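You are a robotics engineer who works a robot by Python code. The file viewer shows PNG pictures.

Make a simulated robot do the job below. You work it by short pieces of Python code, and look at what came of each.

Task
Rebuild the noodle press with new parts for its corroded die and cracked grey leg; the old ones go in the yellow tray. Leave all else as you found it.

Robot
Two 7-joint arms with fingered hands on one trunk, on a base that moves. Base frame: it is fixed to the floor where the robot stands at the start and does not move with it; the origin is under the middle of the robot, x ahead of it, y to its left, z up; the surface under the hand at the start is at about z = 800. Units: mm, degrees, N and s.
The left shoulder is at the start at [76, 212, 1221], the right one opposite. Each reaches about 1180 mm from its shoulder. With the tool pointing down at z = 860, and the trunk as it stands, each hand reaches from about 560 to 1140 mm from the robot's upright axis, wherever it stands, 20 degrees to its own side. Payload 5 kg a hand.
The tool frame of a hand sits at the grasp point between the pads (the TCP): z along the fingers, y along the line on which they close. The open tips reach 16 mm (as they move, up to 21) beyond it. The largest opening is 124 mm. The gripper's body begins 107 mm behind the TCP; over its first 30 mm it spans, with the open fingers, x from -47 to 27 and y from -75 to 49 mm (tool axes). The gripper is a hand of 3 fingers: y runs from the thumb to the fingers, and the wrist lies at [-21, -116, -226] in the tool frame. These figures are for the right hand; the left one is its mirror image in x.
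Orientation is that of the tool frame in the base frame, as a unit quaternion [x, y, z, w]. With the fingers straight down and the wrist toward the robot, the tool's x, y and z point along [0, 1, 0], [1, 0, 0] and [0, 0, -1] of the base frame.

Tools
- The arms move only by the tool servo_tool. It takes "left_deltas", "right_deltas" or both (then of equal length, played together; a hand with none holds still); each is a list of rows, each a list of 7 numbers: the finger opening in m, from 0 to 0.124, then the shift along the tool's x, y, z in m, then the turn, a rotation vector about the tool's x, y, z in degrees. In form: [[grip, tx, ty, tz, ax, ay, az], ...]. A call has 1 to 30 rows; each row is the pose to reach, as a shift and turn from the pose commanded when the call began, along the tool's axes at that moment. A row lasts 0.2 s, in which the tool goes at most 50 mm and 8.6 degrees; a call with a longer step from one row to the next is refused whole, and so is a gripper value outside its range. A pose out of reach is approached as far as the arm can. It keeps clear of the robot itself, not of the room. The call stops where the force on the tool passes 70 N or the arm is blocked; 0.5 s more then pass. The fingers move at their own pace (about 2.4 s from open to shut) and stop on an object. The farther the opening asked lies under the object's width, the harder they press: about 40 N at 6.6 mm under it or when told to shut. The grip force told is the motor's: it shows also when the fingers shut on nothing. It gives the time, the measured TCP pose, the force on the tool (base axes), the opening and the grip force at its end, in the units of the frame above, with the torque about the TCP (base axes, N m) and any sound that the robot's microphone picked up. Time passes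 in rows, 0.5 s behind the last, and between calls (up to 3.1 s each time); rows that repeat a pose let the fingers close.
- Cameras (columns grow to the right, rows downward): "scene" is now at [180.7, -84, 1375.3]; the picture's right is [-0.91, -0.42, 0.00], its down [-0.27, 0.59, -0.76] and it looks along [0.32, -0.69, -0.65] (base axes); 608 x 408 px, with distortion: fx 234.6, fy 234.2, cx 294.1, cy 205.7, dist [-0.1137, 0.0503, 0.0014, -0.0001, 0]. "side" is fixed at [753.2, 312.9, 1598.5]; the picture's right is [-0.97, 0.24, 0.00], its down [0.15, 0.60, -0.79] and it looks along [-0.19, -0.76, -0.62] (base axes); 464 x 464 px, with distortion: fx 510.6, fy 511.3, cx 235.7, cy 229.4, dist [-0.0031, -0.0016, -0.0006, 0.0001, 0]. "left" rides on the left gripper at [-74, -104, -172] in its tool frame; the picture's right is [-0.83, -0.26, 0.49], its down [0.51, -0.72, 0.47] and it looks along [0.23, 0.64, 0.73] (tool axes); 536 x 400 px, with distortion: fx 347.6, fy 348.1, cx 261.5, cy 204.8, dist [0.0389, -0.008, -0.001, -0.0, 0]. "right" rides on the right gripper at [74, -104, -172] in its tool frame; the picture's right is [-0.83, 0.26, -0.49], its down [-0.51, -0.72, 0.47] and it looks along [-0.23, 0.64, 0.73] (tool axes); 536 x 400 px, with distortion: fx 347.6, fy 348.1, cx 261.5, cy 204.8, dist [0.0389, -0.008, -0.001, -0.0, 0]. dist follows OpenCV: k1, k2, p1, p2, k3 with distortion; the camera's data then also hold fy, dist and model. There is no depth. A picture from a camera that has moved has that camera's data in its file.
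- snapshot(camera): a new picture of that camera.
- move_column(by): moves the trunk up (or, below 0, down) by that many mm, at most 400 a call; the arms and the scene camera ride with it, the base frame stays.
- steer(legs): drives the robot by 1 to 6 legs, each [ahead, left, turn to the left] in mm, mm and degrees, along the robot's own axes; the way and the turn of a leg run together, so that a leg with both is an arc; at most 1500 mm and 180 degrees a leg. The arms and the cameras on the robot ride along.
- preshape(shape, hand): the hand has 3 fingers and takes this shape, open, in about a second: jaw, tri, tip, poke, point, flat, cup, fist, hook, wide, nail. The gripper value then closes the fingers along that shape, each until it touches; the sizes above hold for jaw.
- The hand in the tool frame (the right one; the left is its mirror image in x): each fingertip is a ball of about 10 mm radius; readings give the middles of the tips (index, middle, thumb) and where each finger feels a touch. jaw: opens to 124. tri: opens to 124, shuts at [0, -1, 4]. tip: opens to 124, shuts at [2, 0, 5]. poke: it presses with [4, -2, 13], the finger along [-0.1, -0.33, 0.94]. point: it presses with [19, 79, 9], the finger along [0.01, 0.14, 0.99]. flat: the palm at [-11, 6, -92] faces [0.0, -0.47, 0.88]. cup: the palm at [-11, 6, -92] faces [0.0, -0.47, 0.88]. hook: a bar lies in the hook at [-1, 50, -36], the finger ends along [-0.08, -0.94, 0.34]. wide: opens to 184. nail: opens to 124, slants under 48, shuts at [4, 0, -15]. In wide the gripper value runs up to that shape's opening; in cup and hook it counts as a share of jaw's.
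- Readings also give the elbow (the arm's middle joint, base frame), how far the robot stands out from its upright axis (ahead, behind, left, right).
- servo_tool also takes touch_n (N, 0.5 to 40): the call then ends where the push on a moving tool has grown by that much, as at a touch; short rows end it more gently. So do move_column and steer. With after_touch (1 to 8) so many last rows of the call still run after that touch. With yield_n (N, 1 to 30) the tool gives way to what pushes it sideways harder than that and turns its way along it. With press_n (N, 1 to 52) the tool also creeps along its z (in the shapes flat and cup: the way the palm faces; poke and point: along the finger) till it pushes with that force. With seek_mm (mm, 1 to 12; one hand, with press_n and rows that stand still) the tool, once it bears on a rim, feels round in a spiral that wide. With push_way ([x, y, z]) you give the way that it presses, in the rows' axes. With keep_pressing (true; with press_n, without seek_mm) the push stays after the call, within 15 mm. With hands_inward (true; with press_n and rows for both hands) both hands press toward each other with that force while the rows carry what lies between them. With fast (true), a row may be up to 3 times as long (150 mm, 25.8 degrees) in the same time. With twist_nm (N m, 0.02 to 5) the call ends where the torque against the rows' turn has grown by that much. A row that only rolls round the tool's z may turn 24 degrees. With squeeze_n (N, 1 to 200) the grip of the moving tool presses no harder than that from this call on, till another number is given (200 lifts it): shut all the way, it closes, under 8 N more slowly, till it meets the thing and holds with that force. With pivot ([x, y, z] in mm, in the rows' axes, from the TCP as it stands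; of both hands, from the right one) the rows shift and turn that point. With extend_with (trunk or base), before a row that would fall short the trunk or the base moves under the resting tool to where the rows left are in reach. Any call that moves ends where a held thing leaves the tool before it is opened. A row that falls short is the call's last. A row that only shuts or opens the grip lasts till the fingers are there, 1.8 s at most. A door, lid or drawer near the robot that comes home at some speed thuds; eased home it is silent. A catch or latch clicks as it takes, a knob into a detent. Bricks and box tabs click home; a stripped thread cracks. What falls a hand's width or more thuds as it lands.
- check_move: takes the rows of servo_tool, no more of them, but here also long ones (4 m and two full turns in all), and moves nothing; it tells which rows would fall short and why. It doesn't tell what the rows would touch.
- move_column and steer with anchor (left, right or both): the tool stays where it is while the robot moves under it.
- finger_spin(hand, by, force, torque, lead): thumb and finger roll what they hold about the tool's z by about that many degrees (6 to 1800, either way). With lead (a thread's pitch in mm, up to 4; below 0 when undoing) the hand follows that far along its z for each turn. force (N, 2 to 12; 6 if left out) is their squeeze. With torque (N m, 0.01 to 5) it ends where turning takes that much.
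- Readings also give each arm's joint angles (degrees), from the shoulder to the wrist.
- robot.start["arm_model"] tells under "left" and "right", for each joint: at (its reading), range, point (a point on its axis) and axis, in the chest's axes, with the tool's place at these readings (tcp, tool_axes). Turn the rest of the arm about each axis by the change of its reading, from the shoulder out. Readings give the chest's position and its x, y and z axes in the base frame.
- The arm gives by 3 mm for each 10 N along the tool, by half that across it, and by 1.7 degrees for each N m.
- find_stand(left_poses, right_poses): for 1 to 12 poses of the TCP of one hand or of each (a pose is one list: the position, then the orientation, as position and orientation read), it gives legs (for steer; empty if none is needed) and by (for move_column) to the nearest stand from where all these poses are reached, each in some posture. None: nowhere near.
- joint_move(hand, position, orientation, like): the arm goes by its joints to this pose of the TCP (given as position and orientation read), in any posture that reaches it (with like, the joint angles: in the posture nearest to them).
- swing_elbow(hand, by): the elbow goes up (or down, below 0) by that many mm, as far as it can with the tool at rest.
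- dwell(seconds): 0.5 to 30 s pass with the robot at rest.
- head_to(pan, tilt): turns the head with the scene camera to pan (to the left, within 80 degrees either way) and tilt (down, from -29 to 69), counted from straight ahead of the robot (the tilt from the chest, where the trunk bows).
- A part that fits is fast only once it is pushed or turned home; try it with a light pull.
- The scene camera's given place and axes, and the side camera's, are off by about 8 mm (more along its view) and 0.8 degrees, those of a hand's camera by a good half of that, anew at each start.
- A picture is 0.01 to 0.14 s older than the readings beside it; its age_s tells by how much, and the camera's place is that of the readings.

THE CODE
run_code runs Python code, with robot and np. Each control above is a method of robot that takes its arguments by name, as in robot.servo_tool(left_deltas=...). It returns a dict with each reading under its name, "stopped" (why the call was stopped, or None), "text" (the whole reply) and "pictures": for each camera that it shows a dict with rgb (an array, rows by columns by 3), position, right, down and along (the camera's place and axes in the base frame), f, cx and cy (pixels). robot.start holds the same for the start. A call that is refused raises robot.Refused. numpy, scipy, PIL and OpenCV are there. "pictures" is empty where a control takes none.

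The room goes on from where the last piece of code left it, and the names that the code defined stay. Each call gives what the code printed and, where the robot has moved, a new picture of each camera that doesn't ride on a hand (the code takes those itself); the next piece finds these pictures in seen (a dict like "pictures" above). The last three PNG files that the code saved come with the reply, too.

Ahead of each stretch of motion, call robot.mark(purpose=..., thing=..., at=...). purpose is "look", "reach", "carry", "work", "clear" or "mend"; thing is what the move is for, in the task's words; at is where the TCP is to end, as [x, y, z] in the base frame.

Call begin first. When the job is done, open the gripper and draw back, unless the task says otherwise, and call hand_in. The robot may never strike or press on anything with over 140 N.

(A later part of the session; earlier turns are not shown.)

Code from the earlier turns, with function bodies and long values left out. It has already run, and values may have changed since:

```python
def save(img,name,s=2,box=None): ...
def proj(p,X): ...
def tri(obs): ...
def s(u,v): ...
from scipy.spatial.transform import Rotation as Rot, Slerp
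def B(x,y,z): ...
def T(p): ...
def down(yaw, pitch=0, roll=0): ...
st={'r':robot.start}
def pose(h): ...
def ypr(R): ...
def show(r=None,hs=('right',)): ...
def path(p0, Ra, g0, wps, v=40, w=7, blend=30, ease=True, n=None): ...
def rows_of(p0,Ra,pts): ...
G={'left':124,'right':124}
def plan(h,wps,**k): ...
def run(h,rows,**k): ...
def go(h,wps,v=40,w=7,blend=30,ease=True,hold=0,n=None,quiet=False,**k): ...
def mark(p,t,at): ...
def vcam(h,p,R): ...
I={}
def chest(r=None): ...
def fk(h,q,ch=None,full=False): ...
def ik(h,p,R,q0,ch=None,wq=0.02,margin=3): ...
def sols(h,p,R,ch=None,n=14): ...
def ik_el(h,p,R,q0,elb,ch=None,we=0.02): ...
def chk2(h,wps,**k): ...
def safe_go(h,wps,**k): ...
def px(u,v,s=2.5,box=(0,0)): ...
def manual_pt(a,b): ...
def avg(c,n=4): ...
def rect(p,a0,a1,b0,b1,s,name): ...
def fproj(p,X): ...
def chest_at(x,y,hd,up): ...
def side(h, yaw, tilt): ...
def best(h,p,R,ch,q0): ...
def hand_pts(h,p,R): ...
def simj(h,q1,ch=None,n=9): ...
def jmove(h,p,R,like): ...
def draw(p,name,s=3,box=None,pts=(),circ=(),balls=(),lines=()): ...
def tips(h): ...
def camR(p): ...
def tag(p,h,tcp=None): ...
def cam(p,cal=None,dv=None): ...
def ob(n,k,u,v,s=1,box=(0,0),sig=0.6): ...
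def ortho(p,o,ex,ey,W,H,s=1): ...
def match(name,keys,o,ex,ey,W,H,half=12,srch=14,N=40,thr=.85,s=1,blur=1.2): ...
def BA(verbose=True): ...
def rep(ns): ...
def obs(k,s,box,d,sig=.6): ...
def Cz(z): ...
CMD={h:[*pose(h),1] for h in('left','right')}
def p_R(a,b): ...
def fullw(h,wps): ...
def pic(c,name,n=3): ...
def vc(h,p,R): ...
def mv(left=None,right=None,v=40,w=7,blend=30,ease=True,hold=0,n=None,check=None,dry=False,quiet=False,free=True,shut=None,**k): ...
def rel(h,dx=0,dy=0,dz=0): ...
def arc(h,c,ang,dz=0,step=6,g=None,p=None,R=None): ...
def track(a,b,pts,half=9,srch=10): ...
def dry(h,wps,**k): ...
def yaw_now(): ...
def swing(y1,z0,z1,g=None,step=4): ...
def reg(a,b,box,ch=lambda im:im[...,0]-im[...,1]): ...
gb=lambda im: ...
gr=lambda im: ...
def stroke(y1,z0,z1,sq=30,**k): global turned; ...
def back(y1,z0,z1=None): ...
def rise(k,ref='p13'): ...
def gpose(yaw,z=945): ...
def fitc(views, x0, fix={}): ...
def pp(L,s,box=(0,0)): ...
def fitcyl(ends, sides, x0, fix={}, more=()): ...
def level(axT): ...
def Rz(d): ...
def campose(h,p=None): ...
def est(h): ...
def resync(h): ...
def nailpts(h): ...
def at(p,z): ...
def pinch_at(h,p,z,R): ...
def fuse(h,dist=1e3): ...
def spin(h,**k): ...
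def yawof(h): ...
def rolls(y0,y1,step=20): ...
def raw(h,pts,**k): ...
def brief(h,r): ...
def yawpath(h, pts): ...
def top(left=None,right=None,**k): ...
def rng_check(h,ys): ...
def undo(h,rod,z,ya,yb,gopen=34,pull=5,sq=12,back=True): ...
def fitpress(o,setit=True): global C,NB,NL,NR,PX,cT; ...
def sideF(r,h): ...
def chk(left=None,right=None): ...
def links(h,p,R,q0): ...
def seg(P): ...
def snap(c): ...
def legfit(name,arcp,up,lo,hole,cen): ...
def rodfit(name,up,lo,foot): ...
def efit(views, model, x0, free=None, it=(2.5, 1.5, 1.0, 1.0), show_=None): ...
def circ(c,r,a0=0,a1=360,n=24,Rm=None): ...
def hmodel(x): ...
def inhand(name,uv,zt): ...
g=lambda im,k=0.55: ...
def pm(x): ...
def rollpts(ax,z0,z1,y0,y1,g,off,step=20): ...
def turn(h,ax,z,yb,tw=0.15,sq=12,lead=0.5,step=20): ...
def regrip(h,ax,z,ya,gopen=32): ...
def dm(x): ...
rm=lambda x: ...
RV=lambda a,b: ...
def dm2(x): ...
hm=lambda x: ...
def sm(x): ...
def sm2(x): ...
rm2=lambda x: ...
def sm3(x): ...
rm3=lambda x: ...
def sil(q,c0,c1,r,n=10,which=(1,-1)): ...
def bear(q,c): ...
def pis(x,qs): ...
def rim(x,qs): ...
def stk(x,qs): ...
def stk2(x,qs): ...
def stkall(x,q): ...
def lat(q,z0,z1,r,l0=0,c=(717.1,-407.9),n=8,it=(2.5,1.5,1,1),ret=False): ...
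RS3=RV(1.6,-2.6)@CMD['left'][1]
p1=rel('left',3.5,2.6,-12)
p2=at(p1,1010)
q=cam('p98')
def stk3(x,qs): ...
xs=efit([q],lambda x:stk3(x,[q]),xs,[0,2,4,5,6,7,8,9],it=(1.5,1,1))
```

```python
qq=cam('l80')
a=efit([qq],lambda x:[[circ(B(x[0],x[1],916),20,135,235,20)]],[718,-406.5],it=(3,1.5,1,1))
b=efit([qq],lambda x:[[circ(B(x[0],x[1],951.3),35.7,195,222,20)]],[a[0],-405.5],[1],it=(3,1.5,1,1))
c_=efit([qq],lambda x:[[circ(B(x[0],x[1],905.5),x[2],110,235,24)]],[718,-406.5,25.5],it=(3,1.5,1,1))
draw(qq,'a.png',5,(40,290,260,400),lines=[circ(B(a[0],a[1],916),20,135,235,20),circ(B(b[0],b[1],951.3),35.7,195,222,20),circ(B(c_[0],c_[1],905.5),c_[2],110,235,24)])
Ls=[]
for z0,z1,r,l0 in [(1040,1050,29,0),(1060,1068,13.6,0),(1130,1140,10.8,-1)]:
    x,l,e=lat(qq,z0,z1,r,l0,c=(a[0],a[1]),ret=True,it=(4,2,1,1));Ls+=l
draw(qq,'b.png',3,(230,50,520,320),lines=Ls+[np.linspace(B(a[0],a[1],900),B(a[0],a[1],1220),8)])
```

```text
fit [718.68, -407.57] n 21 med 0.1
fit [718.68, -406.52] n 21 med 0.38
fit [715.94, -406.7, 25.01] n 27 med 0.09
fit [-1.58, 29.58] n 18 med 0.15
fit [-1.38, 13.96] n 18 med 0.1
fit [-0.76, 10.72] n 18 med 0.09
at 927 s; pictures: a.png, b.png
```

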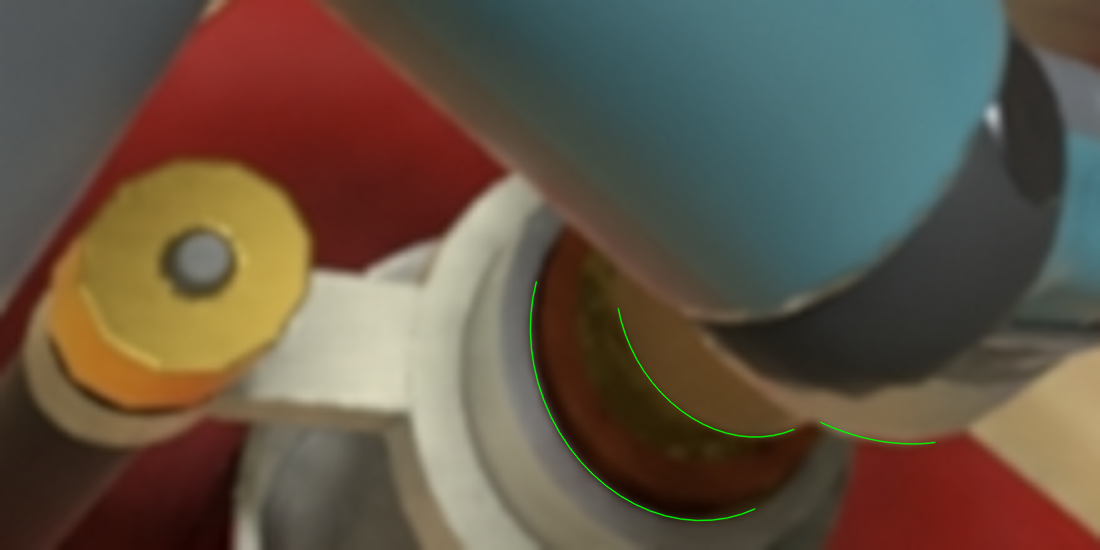

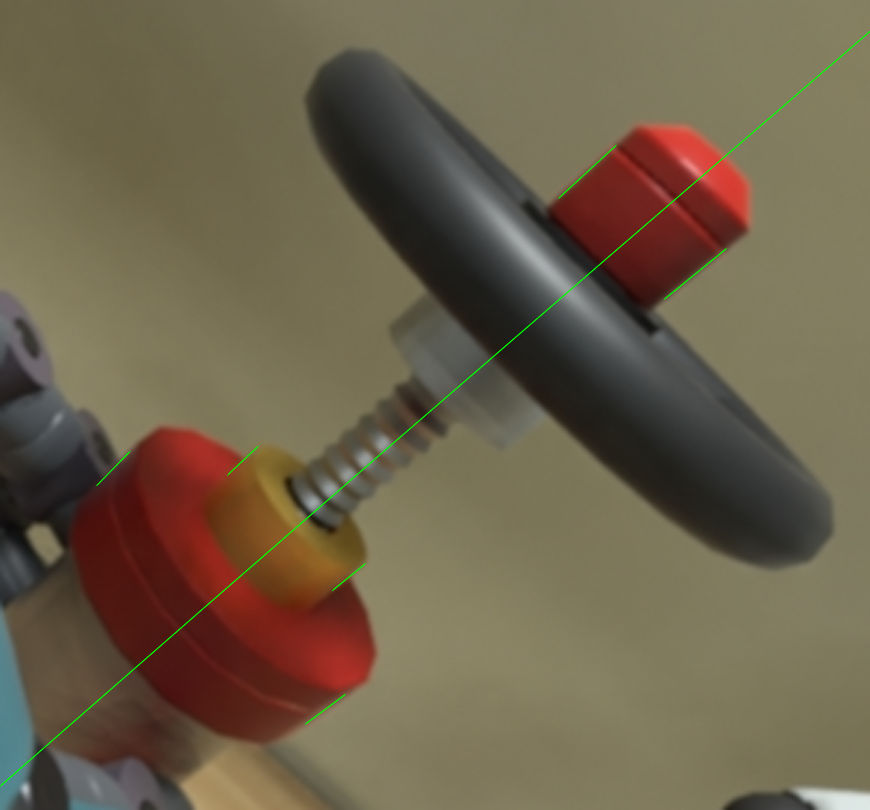

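```python
RS4=RV(-0.4,0)@CMD['left'][1]
p1=rel('left',0,-1.4,-3);p2=at(p1,1003.5)
r=mv(left=[(p1,RS4,0),(p2,RS4,0)],v=3,w=1.2,blend=2,hold=2,touch_n=3,free=False)
def meas(np_,nl,zb):
    pic('right',np_,5);pic('left',nl,5)
    q=cam(np_)
    xs=efit([q],lambda x:stk3(x,[q]),[718.5,-407,zb,0,0,35.6,24.95,16.15,83.6,27.2],[0,2])
    xs=efit([q],lambda x:stk3(x,[q]),xs,[0,2,4,5,6,7,8,9],it=(1.5,1,1))
    draw(q,'a.png',6,(190,10,370,170),lines=stk3(xs,[q])[0])
    qq=cam(nl);Ls=[];zb=xs[2];o=[]
    for z0,z1,r,l0 in [(zb+89,zb+99,29.3,0),(zb+109,zb+117,13.8,0),(zb+179,zb+189,10.8,0)]:
        x,l,e=lat(qq,z0,z1,r,l0,c=(718.68,-407.57),ret=True,it=(4,2,1,1));Ls+=l;o.append(x[0])
    print('lat bottom',o[0]-(o[2]-o[0])/90*94,'tilt',(o[2]-o[0])/90*57.3)
    draw(qq,'b.png',2,None,lines=Ls+[circ(B(718.68,-407.57,916),20,135,235,20),circ(B(715.94,-406.7,905.5),25,110,235,24)],pts=[B(681,-346.5,905.5)])
    return xs
print(T(est('left')[0]),T(CMD['left'][0]))
xs=meas('p99','l81',945)
qq=cam('l81')
c_=efit([qq],lambda x:[[circ(B(x[0],x[1],905.5),25.01,110,235,24)]],[716,-406.5],it=(3,1.5,1,1))
```

```text
left T [ 717.9 -402.5 1003.3] ypr [ 37.9   0.7 -70.9] F_T [ 0.   0.2 -7.6] tq [0.03, -0.04, 0.0] gap 38.2 gf 23.5 q [52.1, 17.2, -59.6, 102.8, -25.1, -65.1, 143.1] elbT [332.8 105.4 966. ]
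time_s: 928.8 | left_mean force: [-0.06, 0.48, -8.15] | left_touch: [[-11.9, 20.8, 5.2], [11.5, 20.5, 5.1], [0.0, -27.0, 4.5]] | right_mean force: [-0.1, -0.18, 0.11] | left joints allow a turn about the tool's z of: [240.0, -120.0]
[ 717.5 -401.5 1002.7] [ 718.3 -402.6 1003.5]
fit [719.63, -407.0, 943.54, 0.0, 0.0, 35.6, 24.95, 16.15, 83.6, 27.2] n 70 med 0.31
fit [719.82, -407.0, 943.31, 0.0, -0.3, 35.83, 25.07, 16.37, 85.68, 29.83] n 78 med 0.1
fit [0.6, 29.56] n 17 med 0.15
fit [0.85, 13.99] n 18 med 0.1
fit [1.18, 10.8] n 18 med 0.05
lat bottom 0.0015803245787499032 tilt 0.36639993610124905
fit [714.62, -406.9] n 26 med 0.0
at 929 s; pictures: scene, side, a.png, b.png
```

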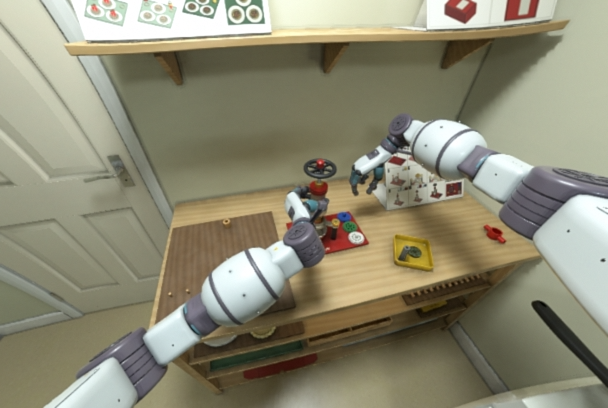

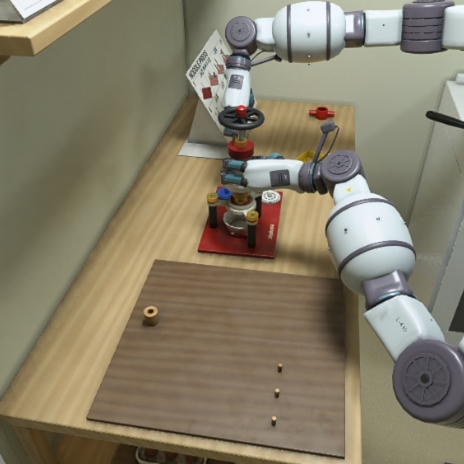

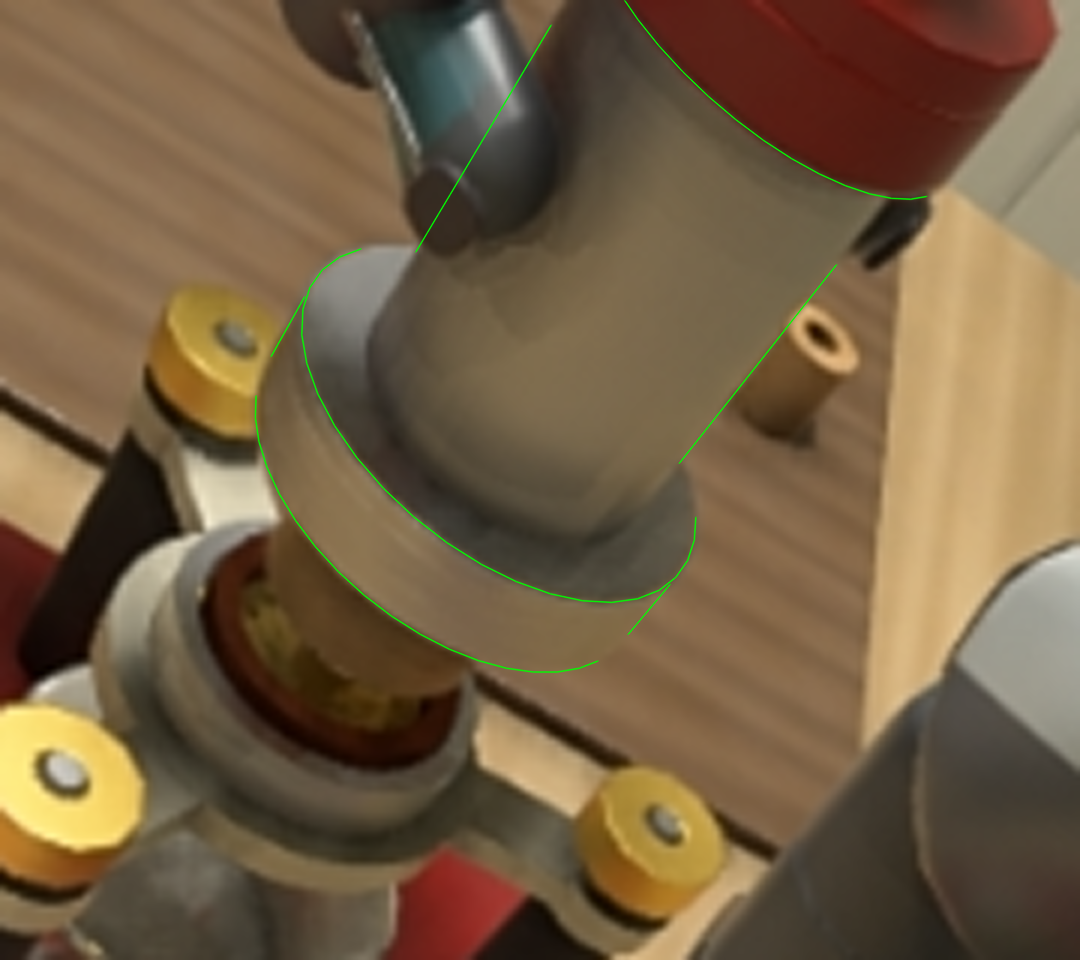

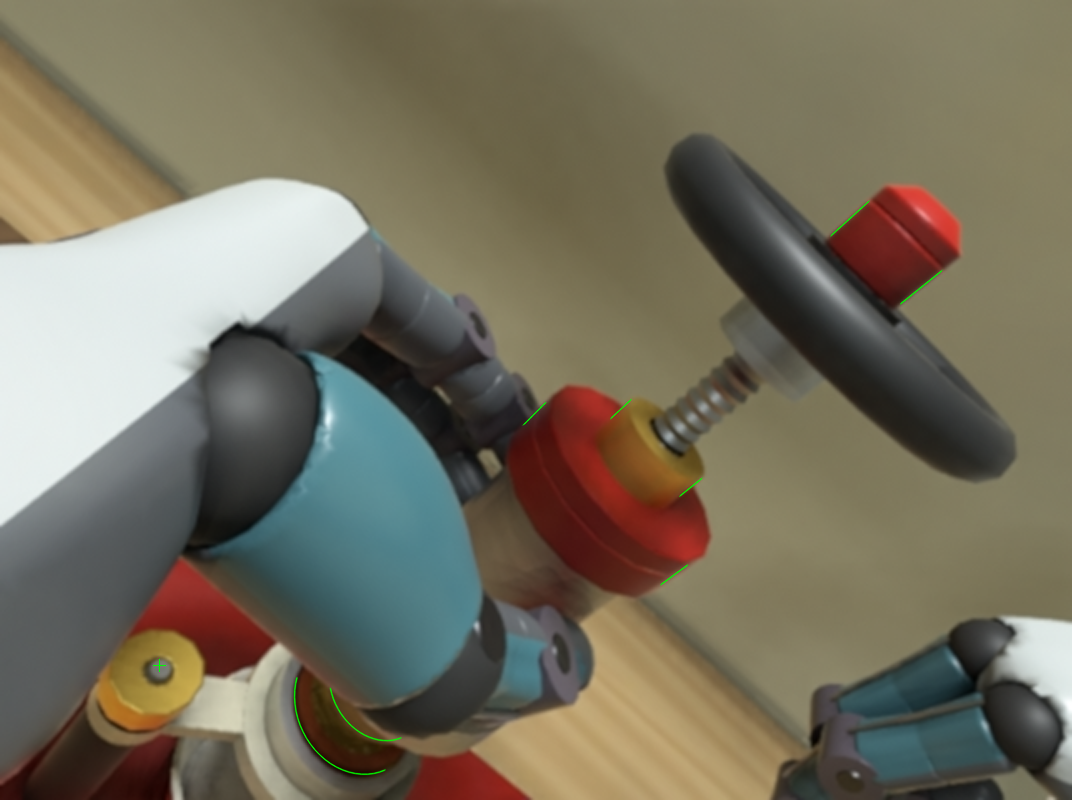

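```python
p1=rel('left',-0.8,-0.1,-0.5);p2=at(p1,996);p3=at(p1,968)
pts=[(p1,RS4,0)]+[(at(p1,z),RS4,0) for z in (1002,1000.5,999,997,994.5,991.5,988,984,980,976,972.5,970,968.5,968,968)]
r=raw('left',pts,touch_n=3.5);show(r,('left',))
print(T(est('left')[0]),T(CMD['left'][0]))
xs=meas('p100','l82',CMD['left'][0][2]-59.5)
```

```text
left T [ 717.8 -402.2  967.7] ypr [ 37.9   0.7 -70.9] F_T [ 0.3  0.1 -8.5] tq [0.04, -0.04, 0.04] gap 38.2 gf 23.8 q [50.1, 17.0, -60.2, 100.1, -28.2, -62.3, 145.6] elbT [321.7 104.8 956.6]
time_s: 932.2 | left_touch: [[-12.4, 20.2, 4.7], [12.2, 20.9, 4.9], [0.6, -28.0, 4.6]] | left joints allow a turn about the tool's z of: [240.0, -130.0]
[ 717.5 -402.7  968.4] [ 717.5 -402.7  968. ]
fit [718.48, -407.0, 908.18, 0.0, 0.0, 35.6, 24.95, 16.15, 83.6, 27.2] n 72 med 0.24
fit [718.69, -407.0, 908.19, 0.0, -0.35, 35.84, 25.02, 16.17, 85.44, 29.66] n 85 med 0.11
fit [1.46, 29.3] n 18 med 0.12
fit [1.97, 14.0] n 16 med 0.11
fit [0.0, 10.8] n 2 med 0.0
lat bottom 2.9855059382722056 tilt -0.9297254905597683
at 932 s; pictures: scene, side, a.png, b.png
```

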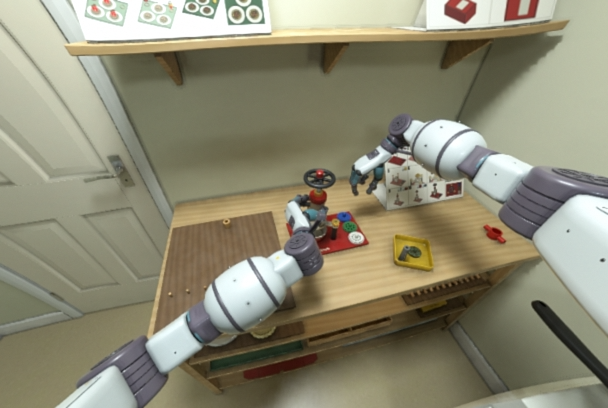

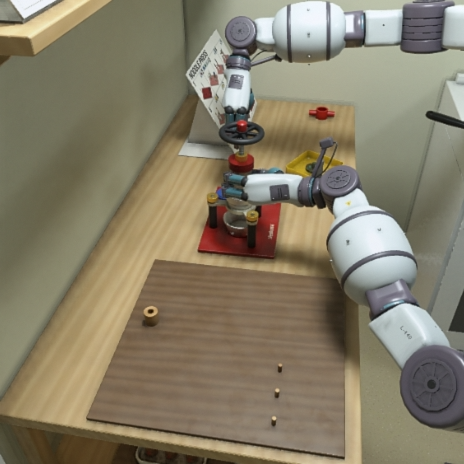

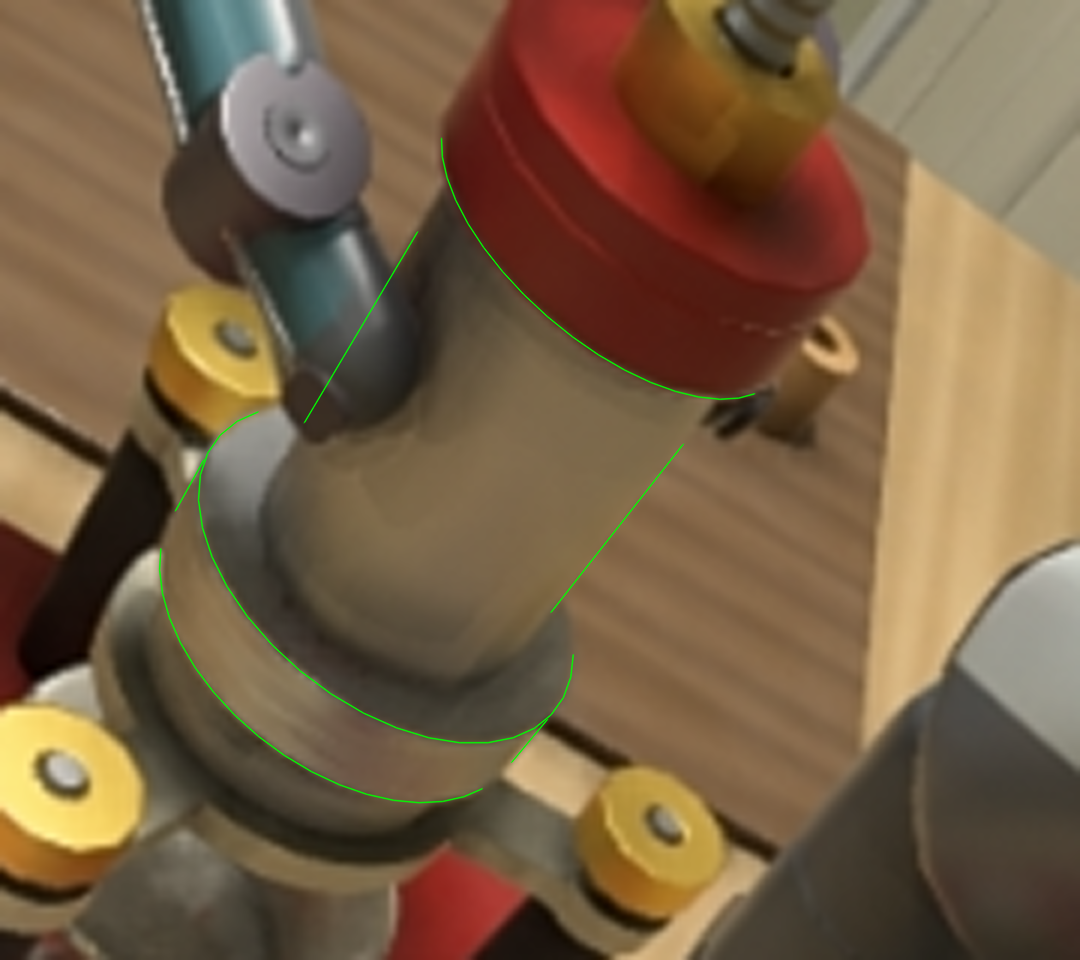

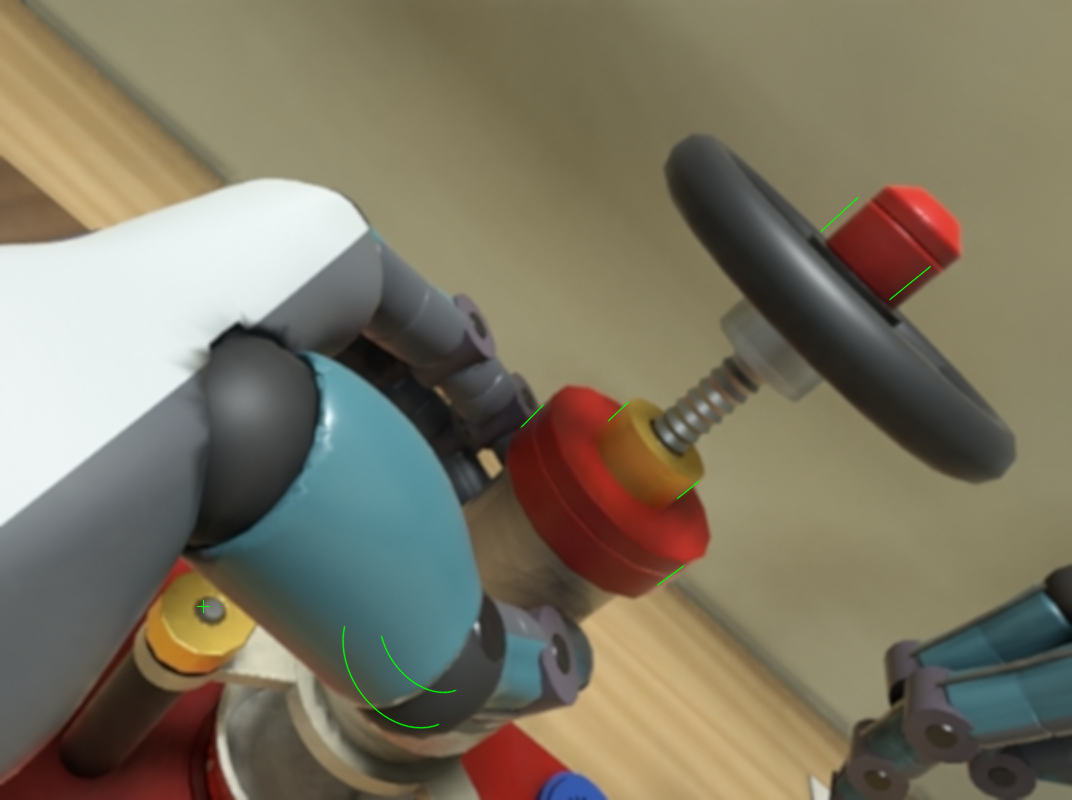

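```python
p1=rel('left',-0.4,0,0)
mark('carry','barrel of the noodle press',at(p1,958))
pts=[(at(p1,z),RS4,0) for z in np.arange(966.5,952,-1.0)]
r=raw('left',pts,touch_n=7);show(r,('left',))
print(T(est('left')[0]),T(CMD['left'][0]))
xs=meas('p101','l83',CMD['left'][0][2]-59.5)
```

```text
STOPPED: stopped in row 14 (left hand): the force on the tool changed by as much as was asked; the commanded pose now lies on the row's line, as far along as the tool got
left T [ 717.5 -401.   958.5] ypr [ 37.9   0.7 -70.9] F_T [ 2.4 -0.3 -5.3] tq [0.01, 0.02, -0.01] gap 38.0 gf 23.9 q [49.8, 17.1, -60.6, 99.3, -28.9, -61.6, 146.6] elbT [317.8 105.8 955. ]
time_s: 935.5 | left_touch: [[-12.3, 20.7, 4.6], [12.3, 20.5, 4.9], [0.5, -26.5, 4.0]] | left joints allow a turn about the tool's z of: [240.0, -130.0] | stopped in row 14 (left hand): the force on the tool changed by as much as was asked; the commanded pose now lies on the row's line, as far along as the tool got
[ 717.6 -401.2  958.8] [ 717.6 -401.2  958.8]
fit [718.07, -407.0, 899.89, 0.0, 0.0, 35.6, 24.95, 16.15, 83.6, 27.2] n 75 med 0.21
fit [717.96, -407.0, 899.91, 0.0, 0.16, 35.94, 24.96, 16.33, 85.47, 29.71] n 84 med 0.1
fit [-0.07, 29.21] n 18 med 0.19
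fit [0.3, 13.91] n 18 med 0.21
fit [0.29, 10.72] n 18 med 0.02
lat bottom -0.43834593598954197 tilt 0.22568060570199694
at 935 s; pictures: scene, side, a.png, b.png
```

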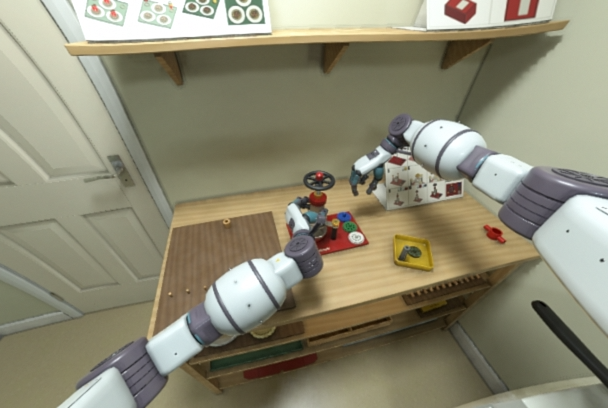

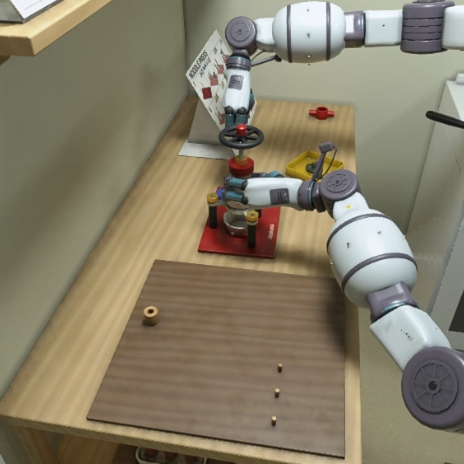

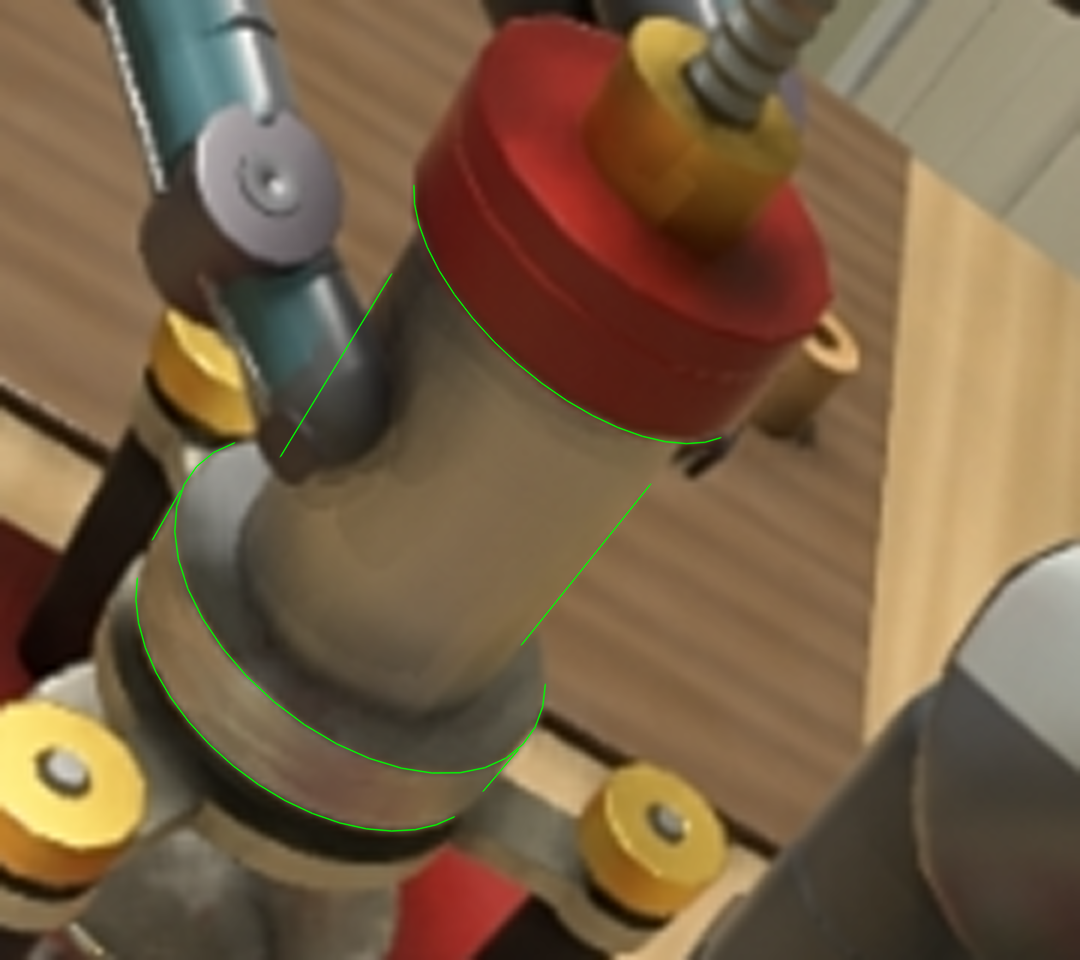

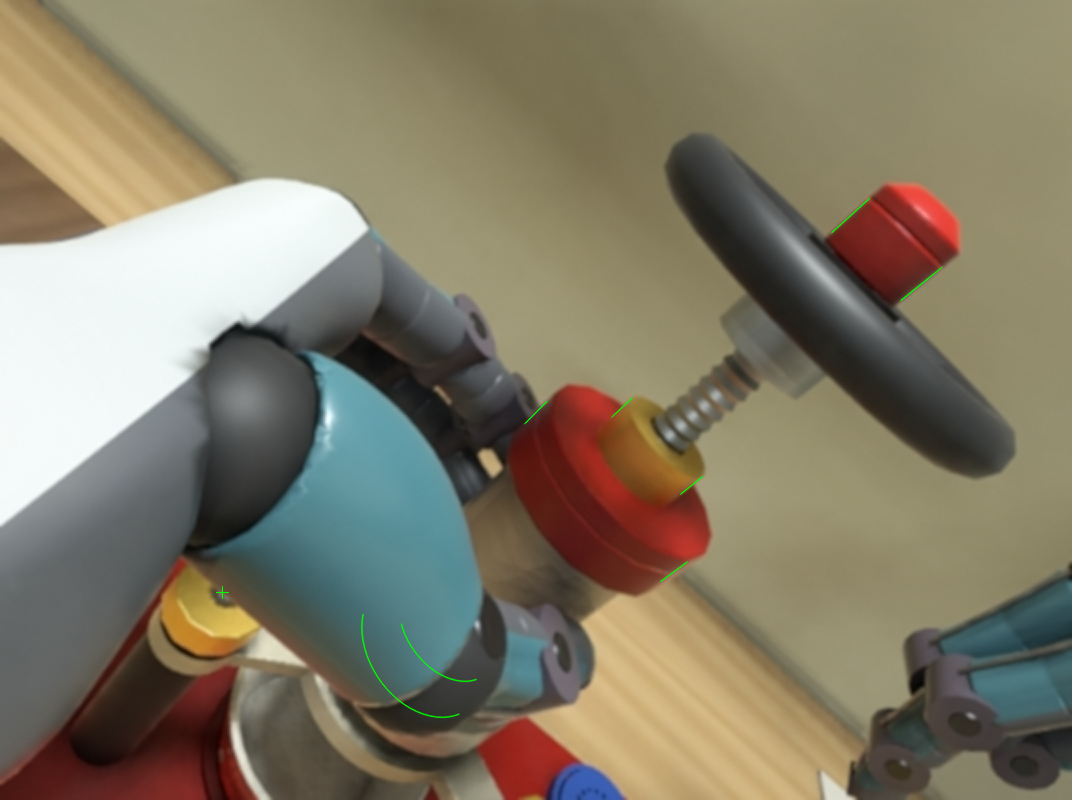

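```python
y0=yaw_now();pc,Rc=CMD['left'][:2];pg,Rg=gpose(y0,pc[2]);dp=Rg.T@(pc-pg);dR=Rg.T@Rc
print(y0,dp,Rot.from_matrix(dR).as_rotvec()*57.3)
ys=np.r_[y0,y0-2,y0-6,np.linspace(y0-13,-125,10),-130,-132,-132,-132]
zs=pc[2]-np.r_[1.2,2.0,2.3,2.4+(y0-ys[3:])/180]
pts=[]
for y,z in zip(ys,zs):
    pg,Rg=gpose(y,z);pts.append((pg+Rg@dp,Rg@dR,0))
print(robot.check_move(left_deltas=[[float(x) for x in q] for q in rows_of(pc,Rc,pts)])['text'].split('fingertips')[0][:200])
mark('work','barrel of the noodle press',pts[-1][0])
r=raw('left',pts,twist_nm=0.4);show(r,('left',))
turned=yaw_now()-y0;print(turned)
xs=meas('p102','l84',899.5)
```

```text
-51.68321726805657 [-0.   4.5  0. ] [-0.  -0.9  0.8]
every row is in reach
left 
left T [ 722.7 -405.3  957.7] ypr [-42.    1.  -71.1] F_T [7.1 1.  1.9] tq [0.04, 0.03, 0.03] gap 38.0 gf 23.8 q [91.0, 20.0, -106.9, 57.3, 5.3, 44.4, 144.9] elbT [ 488.5  104.3 1205.4]
time_s: 939.3 | left_mean force: [6.29, -1.2, 1.9] | left_touch: [[-12.4, 22.2, 5.5], [12.7, 21.9, 4.6], [0.1, -25.9, 4.4]] | right_mean force: [-0.12, -0.07, -0.03] | left joints allow a turn about the tool's z of: [40.0, -30.0]
-80.31678273194345
fit [717.33, -407.0, 899.22, 0.0, 0.0, 35.6, 24.95, 16.15, 83.6, 27.2] n 81 med 0.3
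fit [717.32, -407.0, 899.2, 0.0, -0.03, 35.85, 24.68, 16.19, 85.45, 29.18] n 86 med 0.1
fit [1.33, 29.39] n 17 med 0.11
fit [1.39, 13.84] n 14 med 0.11
fit [1.48, 10.71] n 18 med 0.01
lat bottom 1.1745744277076615 tilt 0.09421263817513437
at 939 s; pictures: scene, side, a.png, b.png
```

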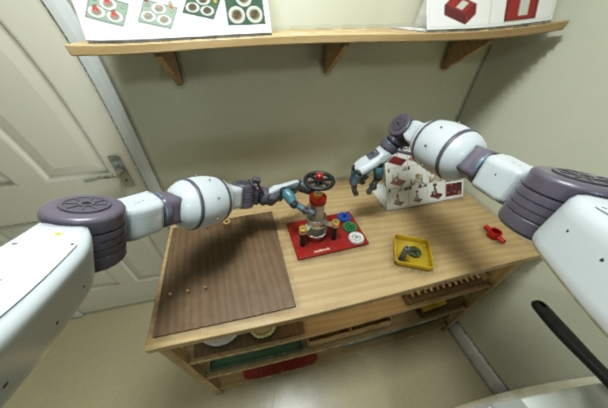

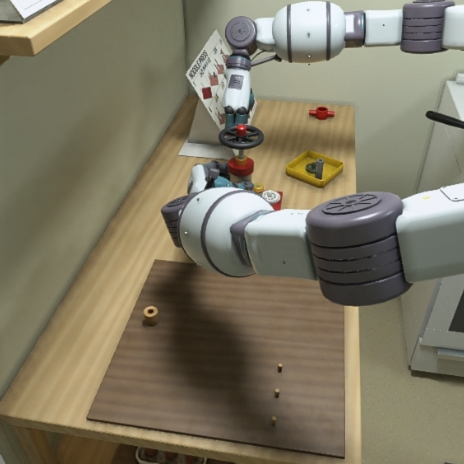

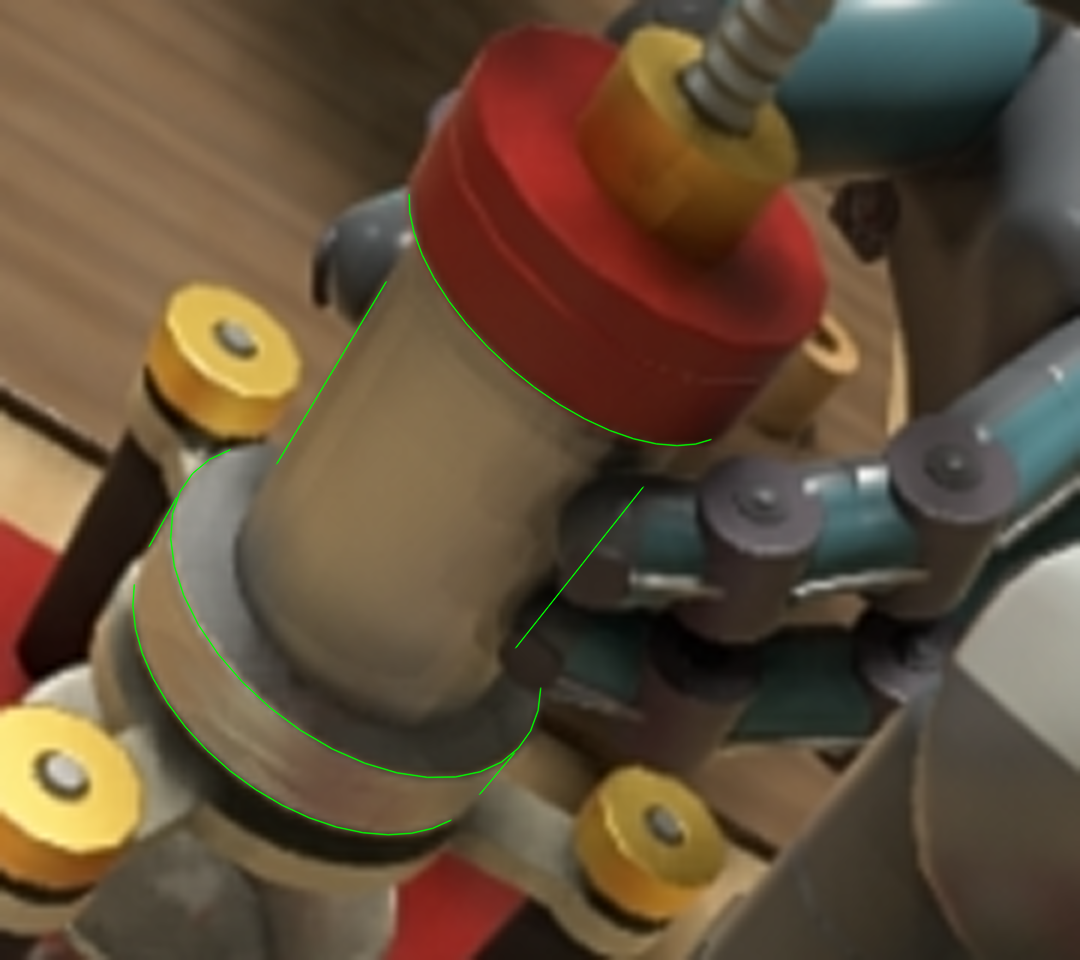

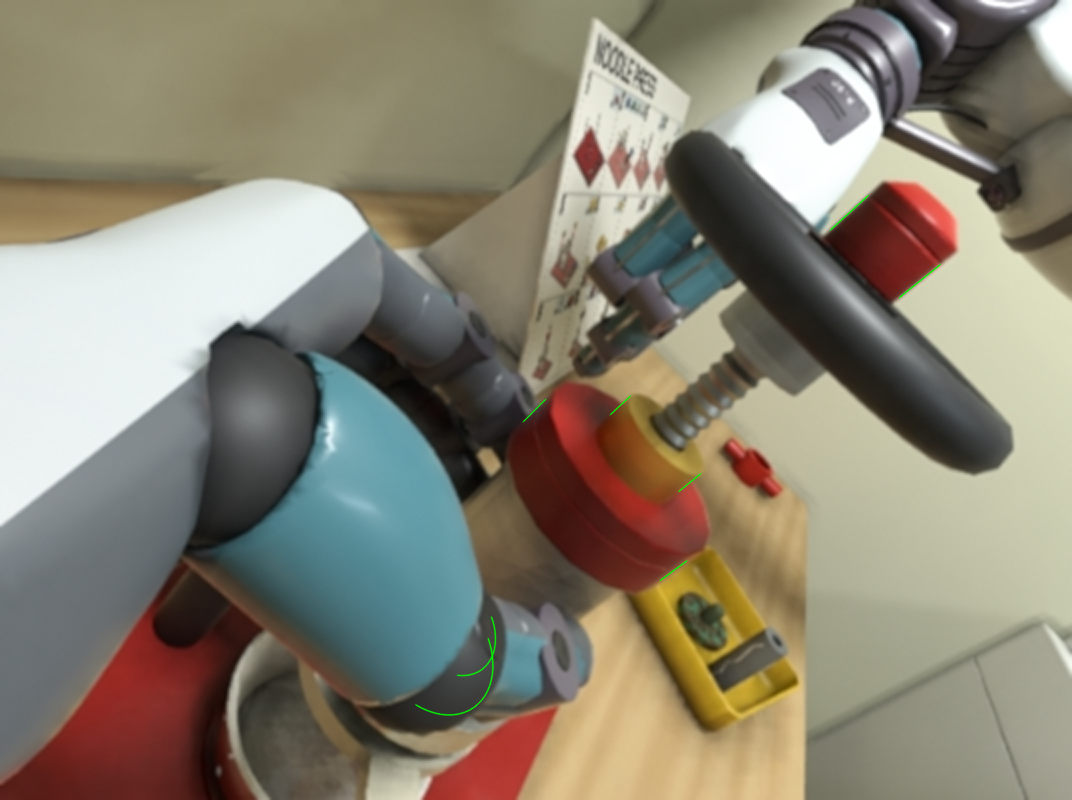

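```python
def back2(y1,z1):
    y0=yaw_now();p0,Ra=CMD['left'][:2]
    first=[[0.066,0,0,0,0,0,0]]
    wp=swing(y1,z1,z1,68)[1:];N=int(np.ceil(abs(y1-y0)/8.2))+2
    rows=first+rows_of(p0,Ra,path(p0,Ra,66,wp,w=8.2,blend=0,n=N))
    mark('reach','barrel of the noodle press',wp[-1][0])
    r=robot.servo_tool(left_deltas=[[float(x) for x in q] for q in rows]);st['r']=r;G['left']=68
    if r['stopped'] or 'out of reach' in r['text']: resync('left');show(r,('left',))
    else: CMD['left'][0],CMD['left'][1]=wp[-1][0],wp[-1][1];fuse('left')
    return r
def flange(nm,zb):
    pic('right',nm,4);q=cam(nm)
    m=lambda x:[[L for i,L in enumerate(stk3(x,[q])[0]) if i in(0,1,4,5)]]
    x=efit([q],m,[717.6,-407,zb,0,0,35.85,24.95,16.2,85.45,29.6],[0,2])
    draw(q,'a.png',5,(170,10,370,200),lines=m(x)[0]);return x
r=back2(-10,953)
print(T(est('left')[0]),r['stopped'])
xs=flange('p103',899.2)
```

```text
[ 710.7 -405.7  952.9] None
fit [718.22, -407.0, 898.53, 0.0, 0.0, 35.85, 24.95, 16.2, 85.45, 29.6] n 41 med 0.09
at 946 s; pictures: scene, side, a.png
```

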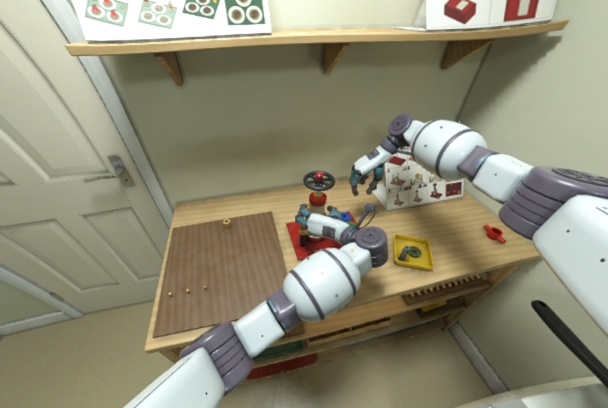

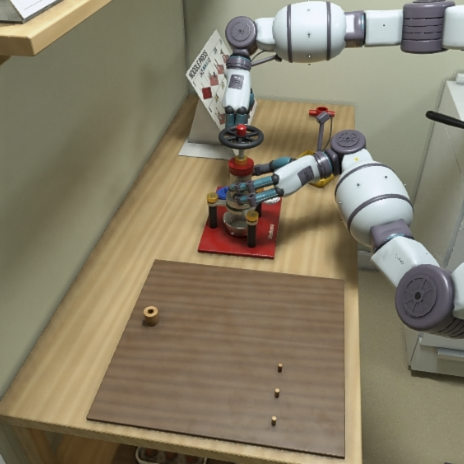

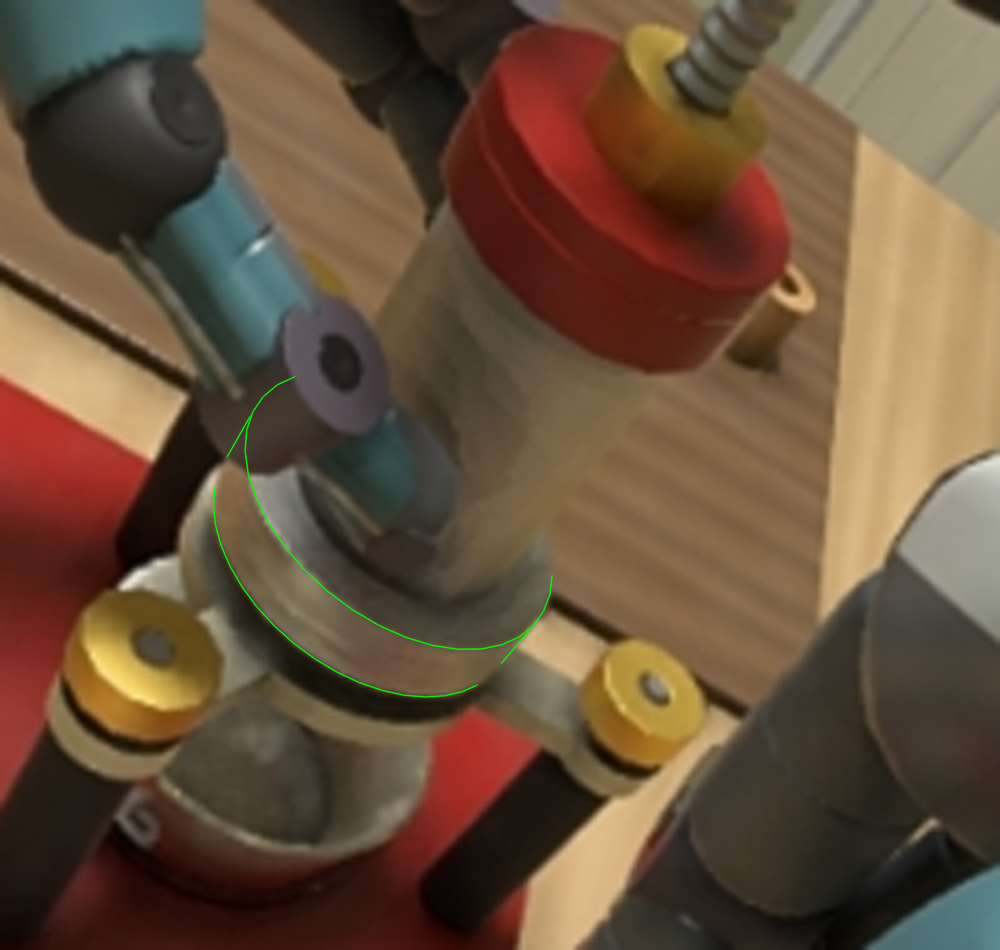

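```python
def stk_(z0,sq=26,tw=0.45,y1=-132,dz=1.0):
    mark('work','barrel of the noodle press',gpose(y1,z0-dz)[0])
    return stroke(y1,z0,z0-dz,sq,twist_nm=tw)
r=stk_(953)
xs=flange('p104',898)
if not r['stopped']:
    back2(-10,952.3);r=stk_(952.3)
    xs=flange('p105',897.3)
```

```text
turned -202 T [ 721.2 -403.9  951.5] mean F [8.05, -5.5, 0.58] tq [-0.02, -0.03, 0.12] gap 41.0 None []
fit [717.31, -407.0, 898.61, 0.0, 0.0, 35.85, 24.95, 16.2, 85.45, 29.6] n 50 med 0.15
turned -324 T [ 721.3 -403.9  950.2] mean F [6.36, -3.56, 0.19] tq [0.03, 0.0, 0.06] gap 41.8 None []
fit [717.04, -407.0, 896.65, 0.0, 0.0, 35.85, 24.95, 16.2, 85.45, 29.6] n 52 med 0.11
at 963 s; pictures: scene, side, a.png
```

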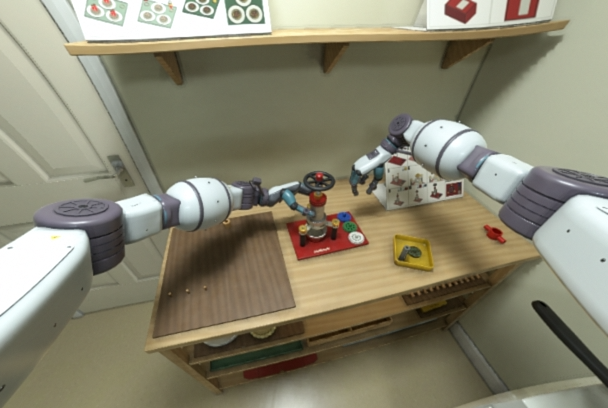

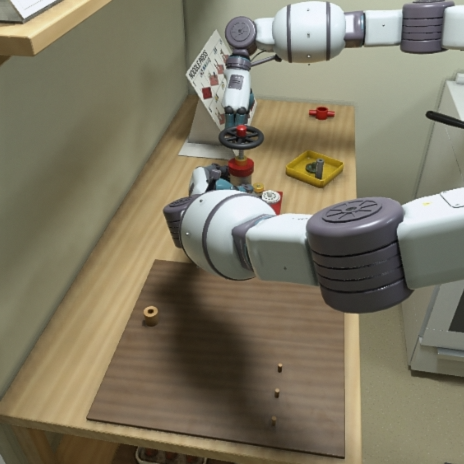

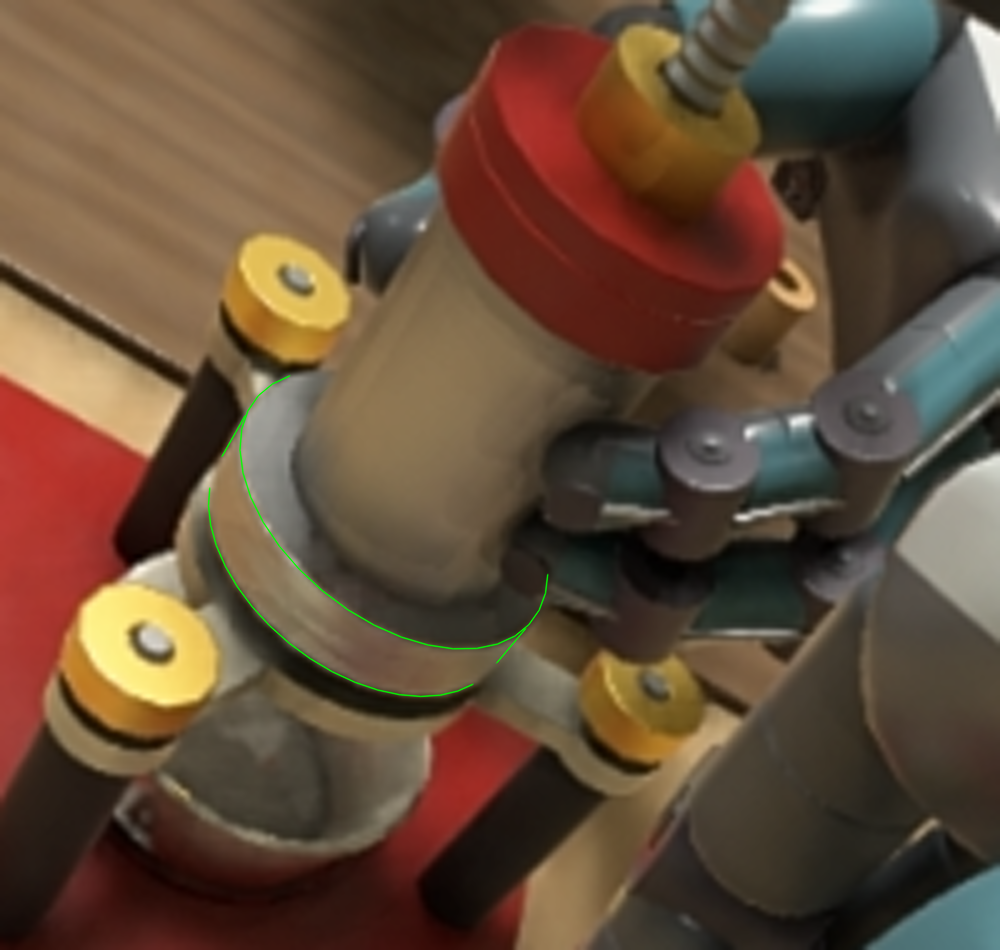

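```python
def gpose(yaw,z=945):
    f=np.clip((yaw+130)/120,0,1)
    return Cz(z)-3.0*B(np.cos(np.radians(yaw)),np.sin(np.radians(yaw)),0)+f*B(-1.0,0.8,0)+(1-f)*B(1.0,0,0),side('left',yaw,20)
z=951.7
for i in range(3):
    r=back2(-10,z)
    if r['stopped']: break
    r=stk_(z,dz=0.8);z-=0.65
    xs=flange('p%d'%(106+i),897.5+(turned+324)/180)
    if r['stopped']: break
```

```text
turned -446 T [ 720.6 -404.3  949.6] mean F [5.06, -4.19, -0.01] tq [0.04, 0.06, 0.06] gap 40.9 None []
fit [717.85, -407.0, 895.96, 0.0, 0.0, 35.85, 24.95, 16.2, 85.45, 29.6] n 54 med 0.2
turned -568 T [ 720.1 -405.3  949.7] mean F [3.63, -1.57, 0.06] tq [-0.01, -0.02, 0.04] gap 42.3 None []
fit [717.67, -407.0, 894.97, 0.0, 0.0, 35.85, 24.95, 16.2, 85.45, 29.6] n 54 med 0.1
turned -690 T [ 722.2 -403.2  949.2] mean F [4.46, -0.5, -0.5] tq [0.1, -0.06, 0.06] gap 41.0 None []
fit [717.91, -407.0, 894.43, 0.0, 0.0, 35.85, 24.95, 16.2, 85.45, 29.6] n 53 med 0.2
at 999 s; pictures: scene, side, a.png
```

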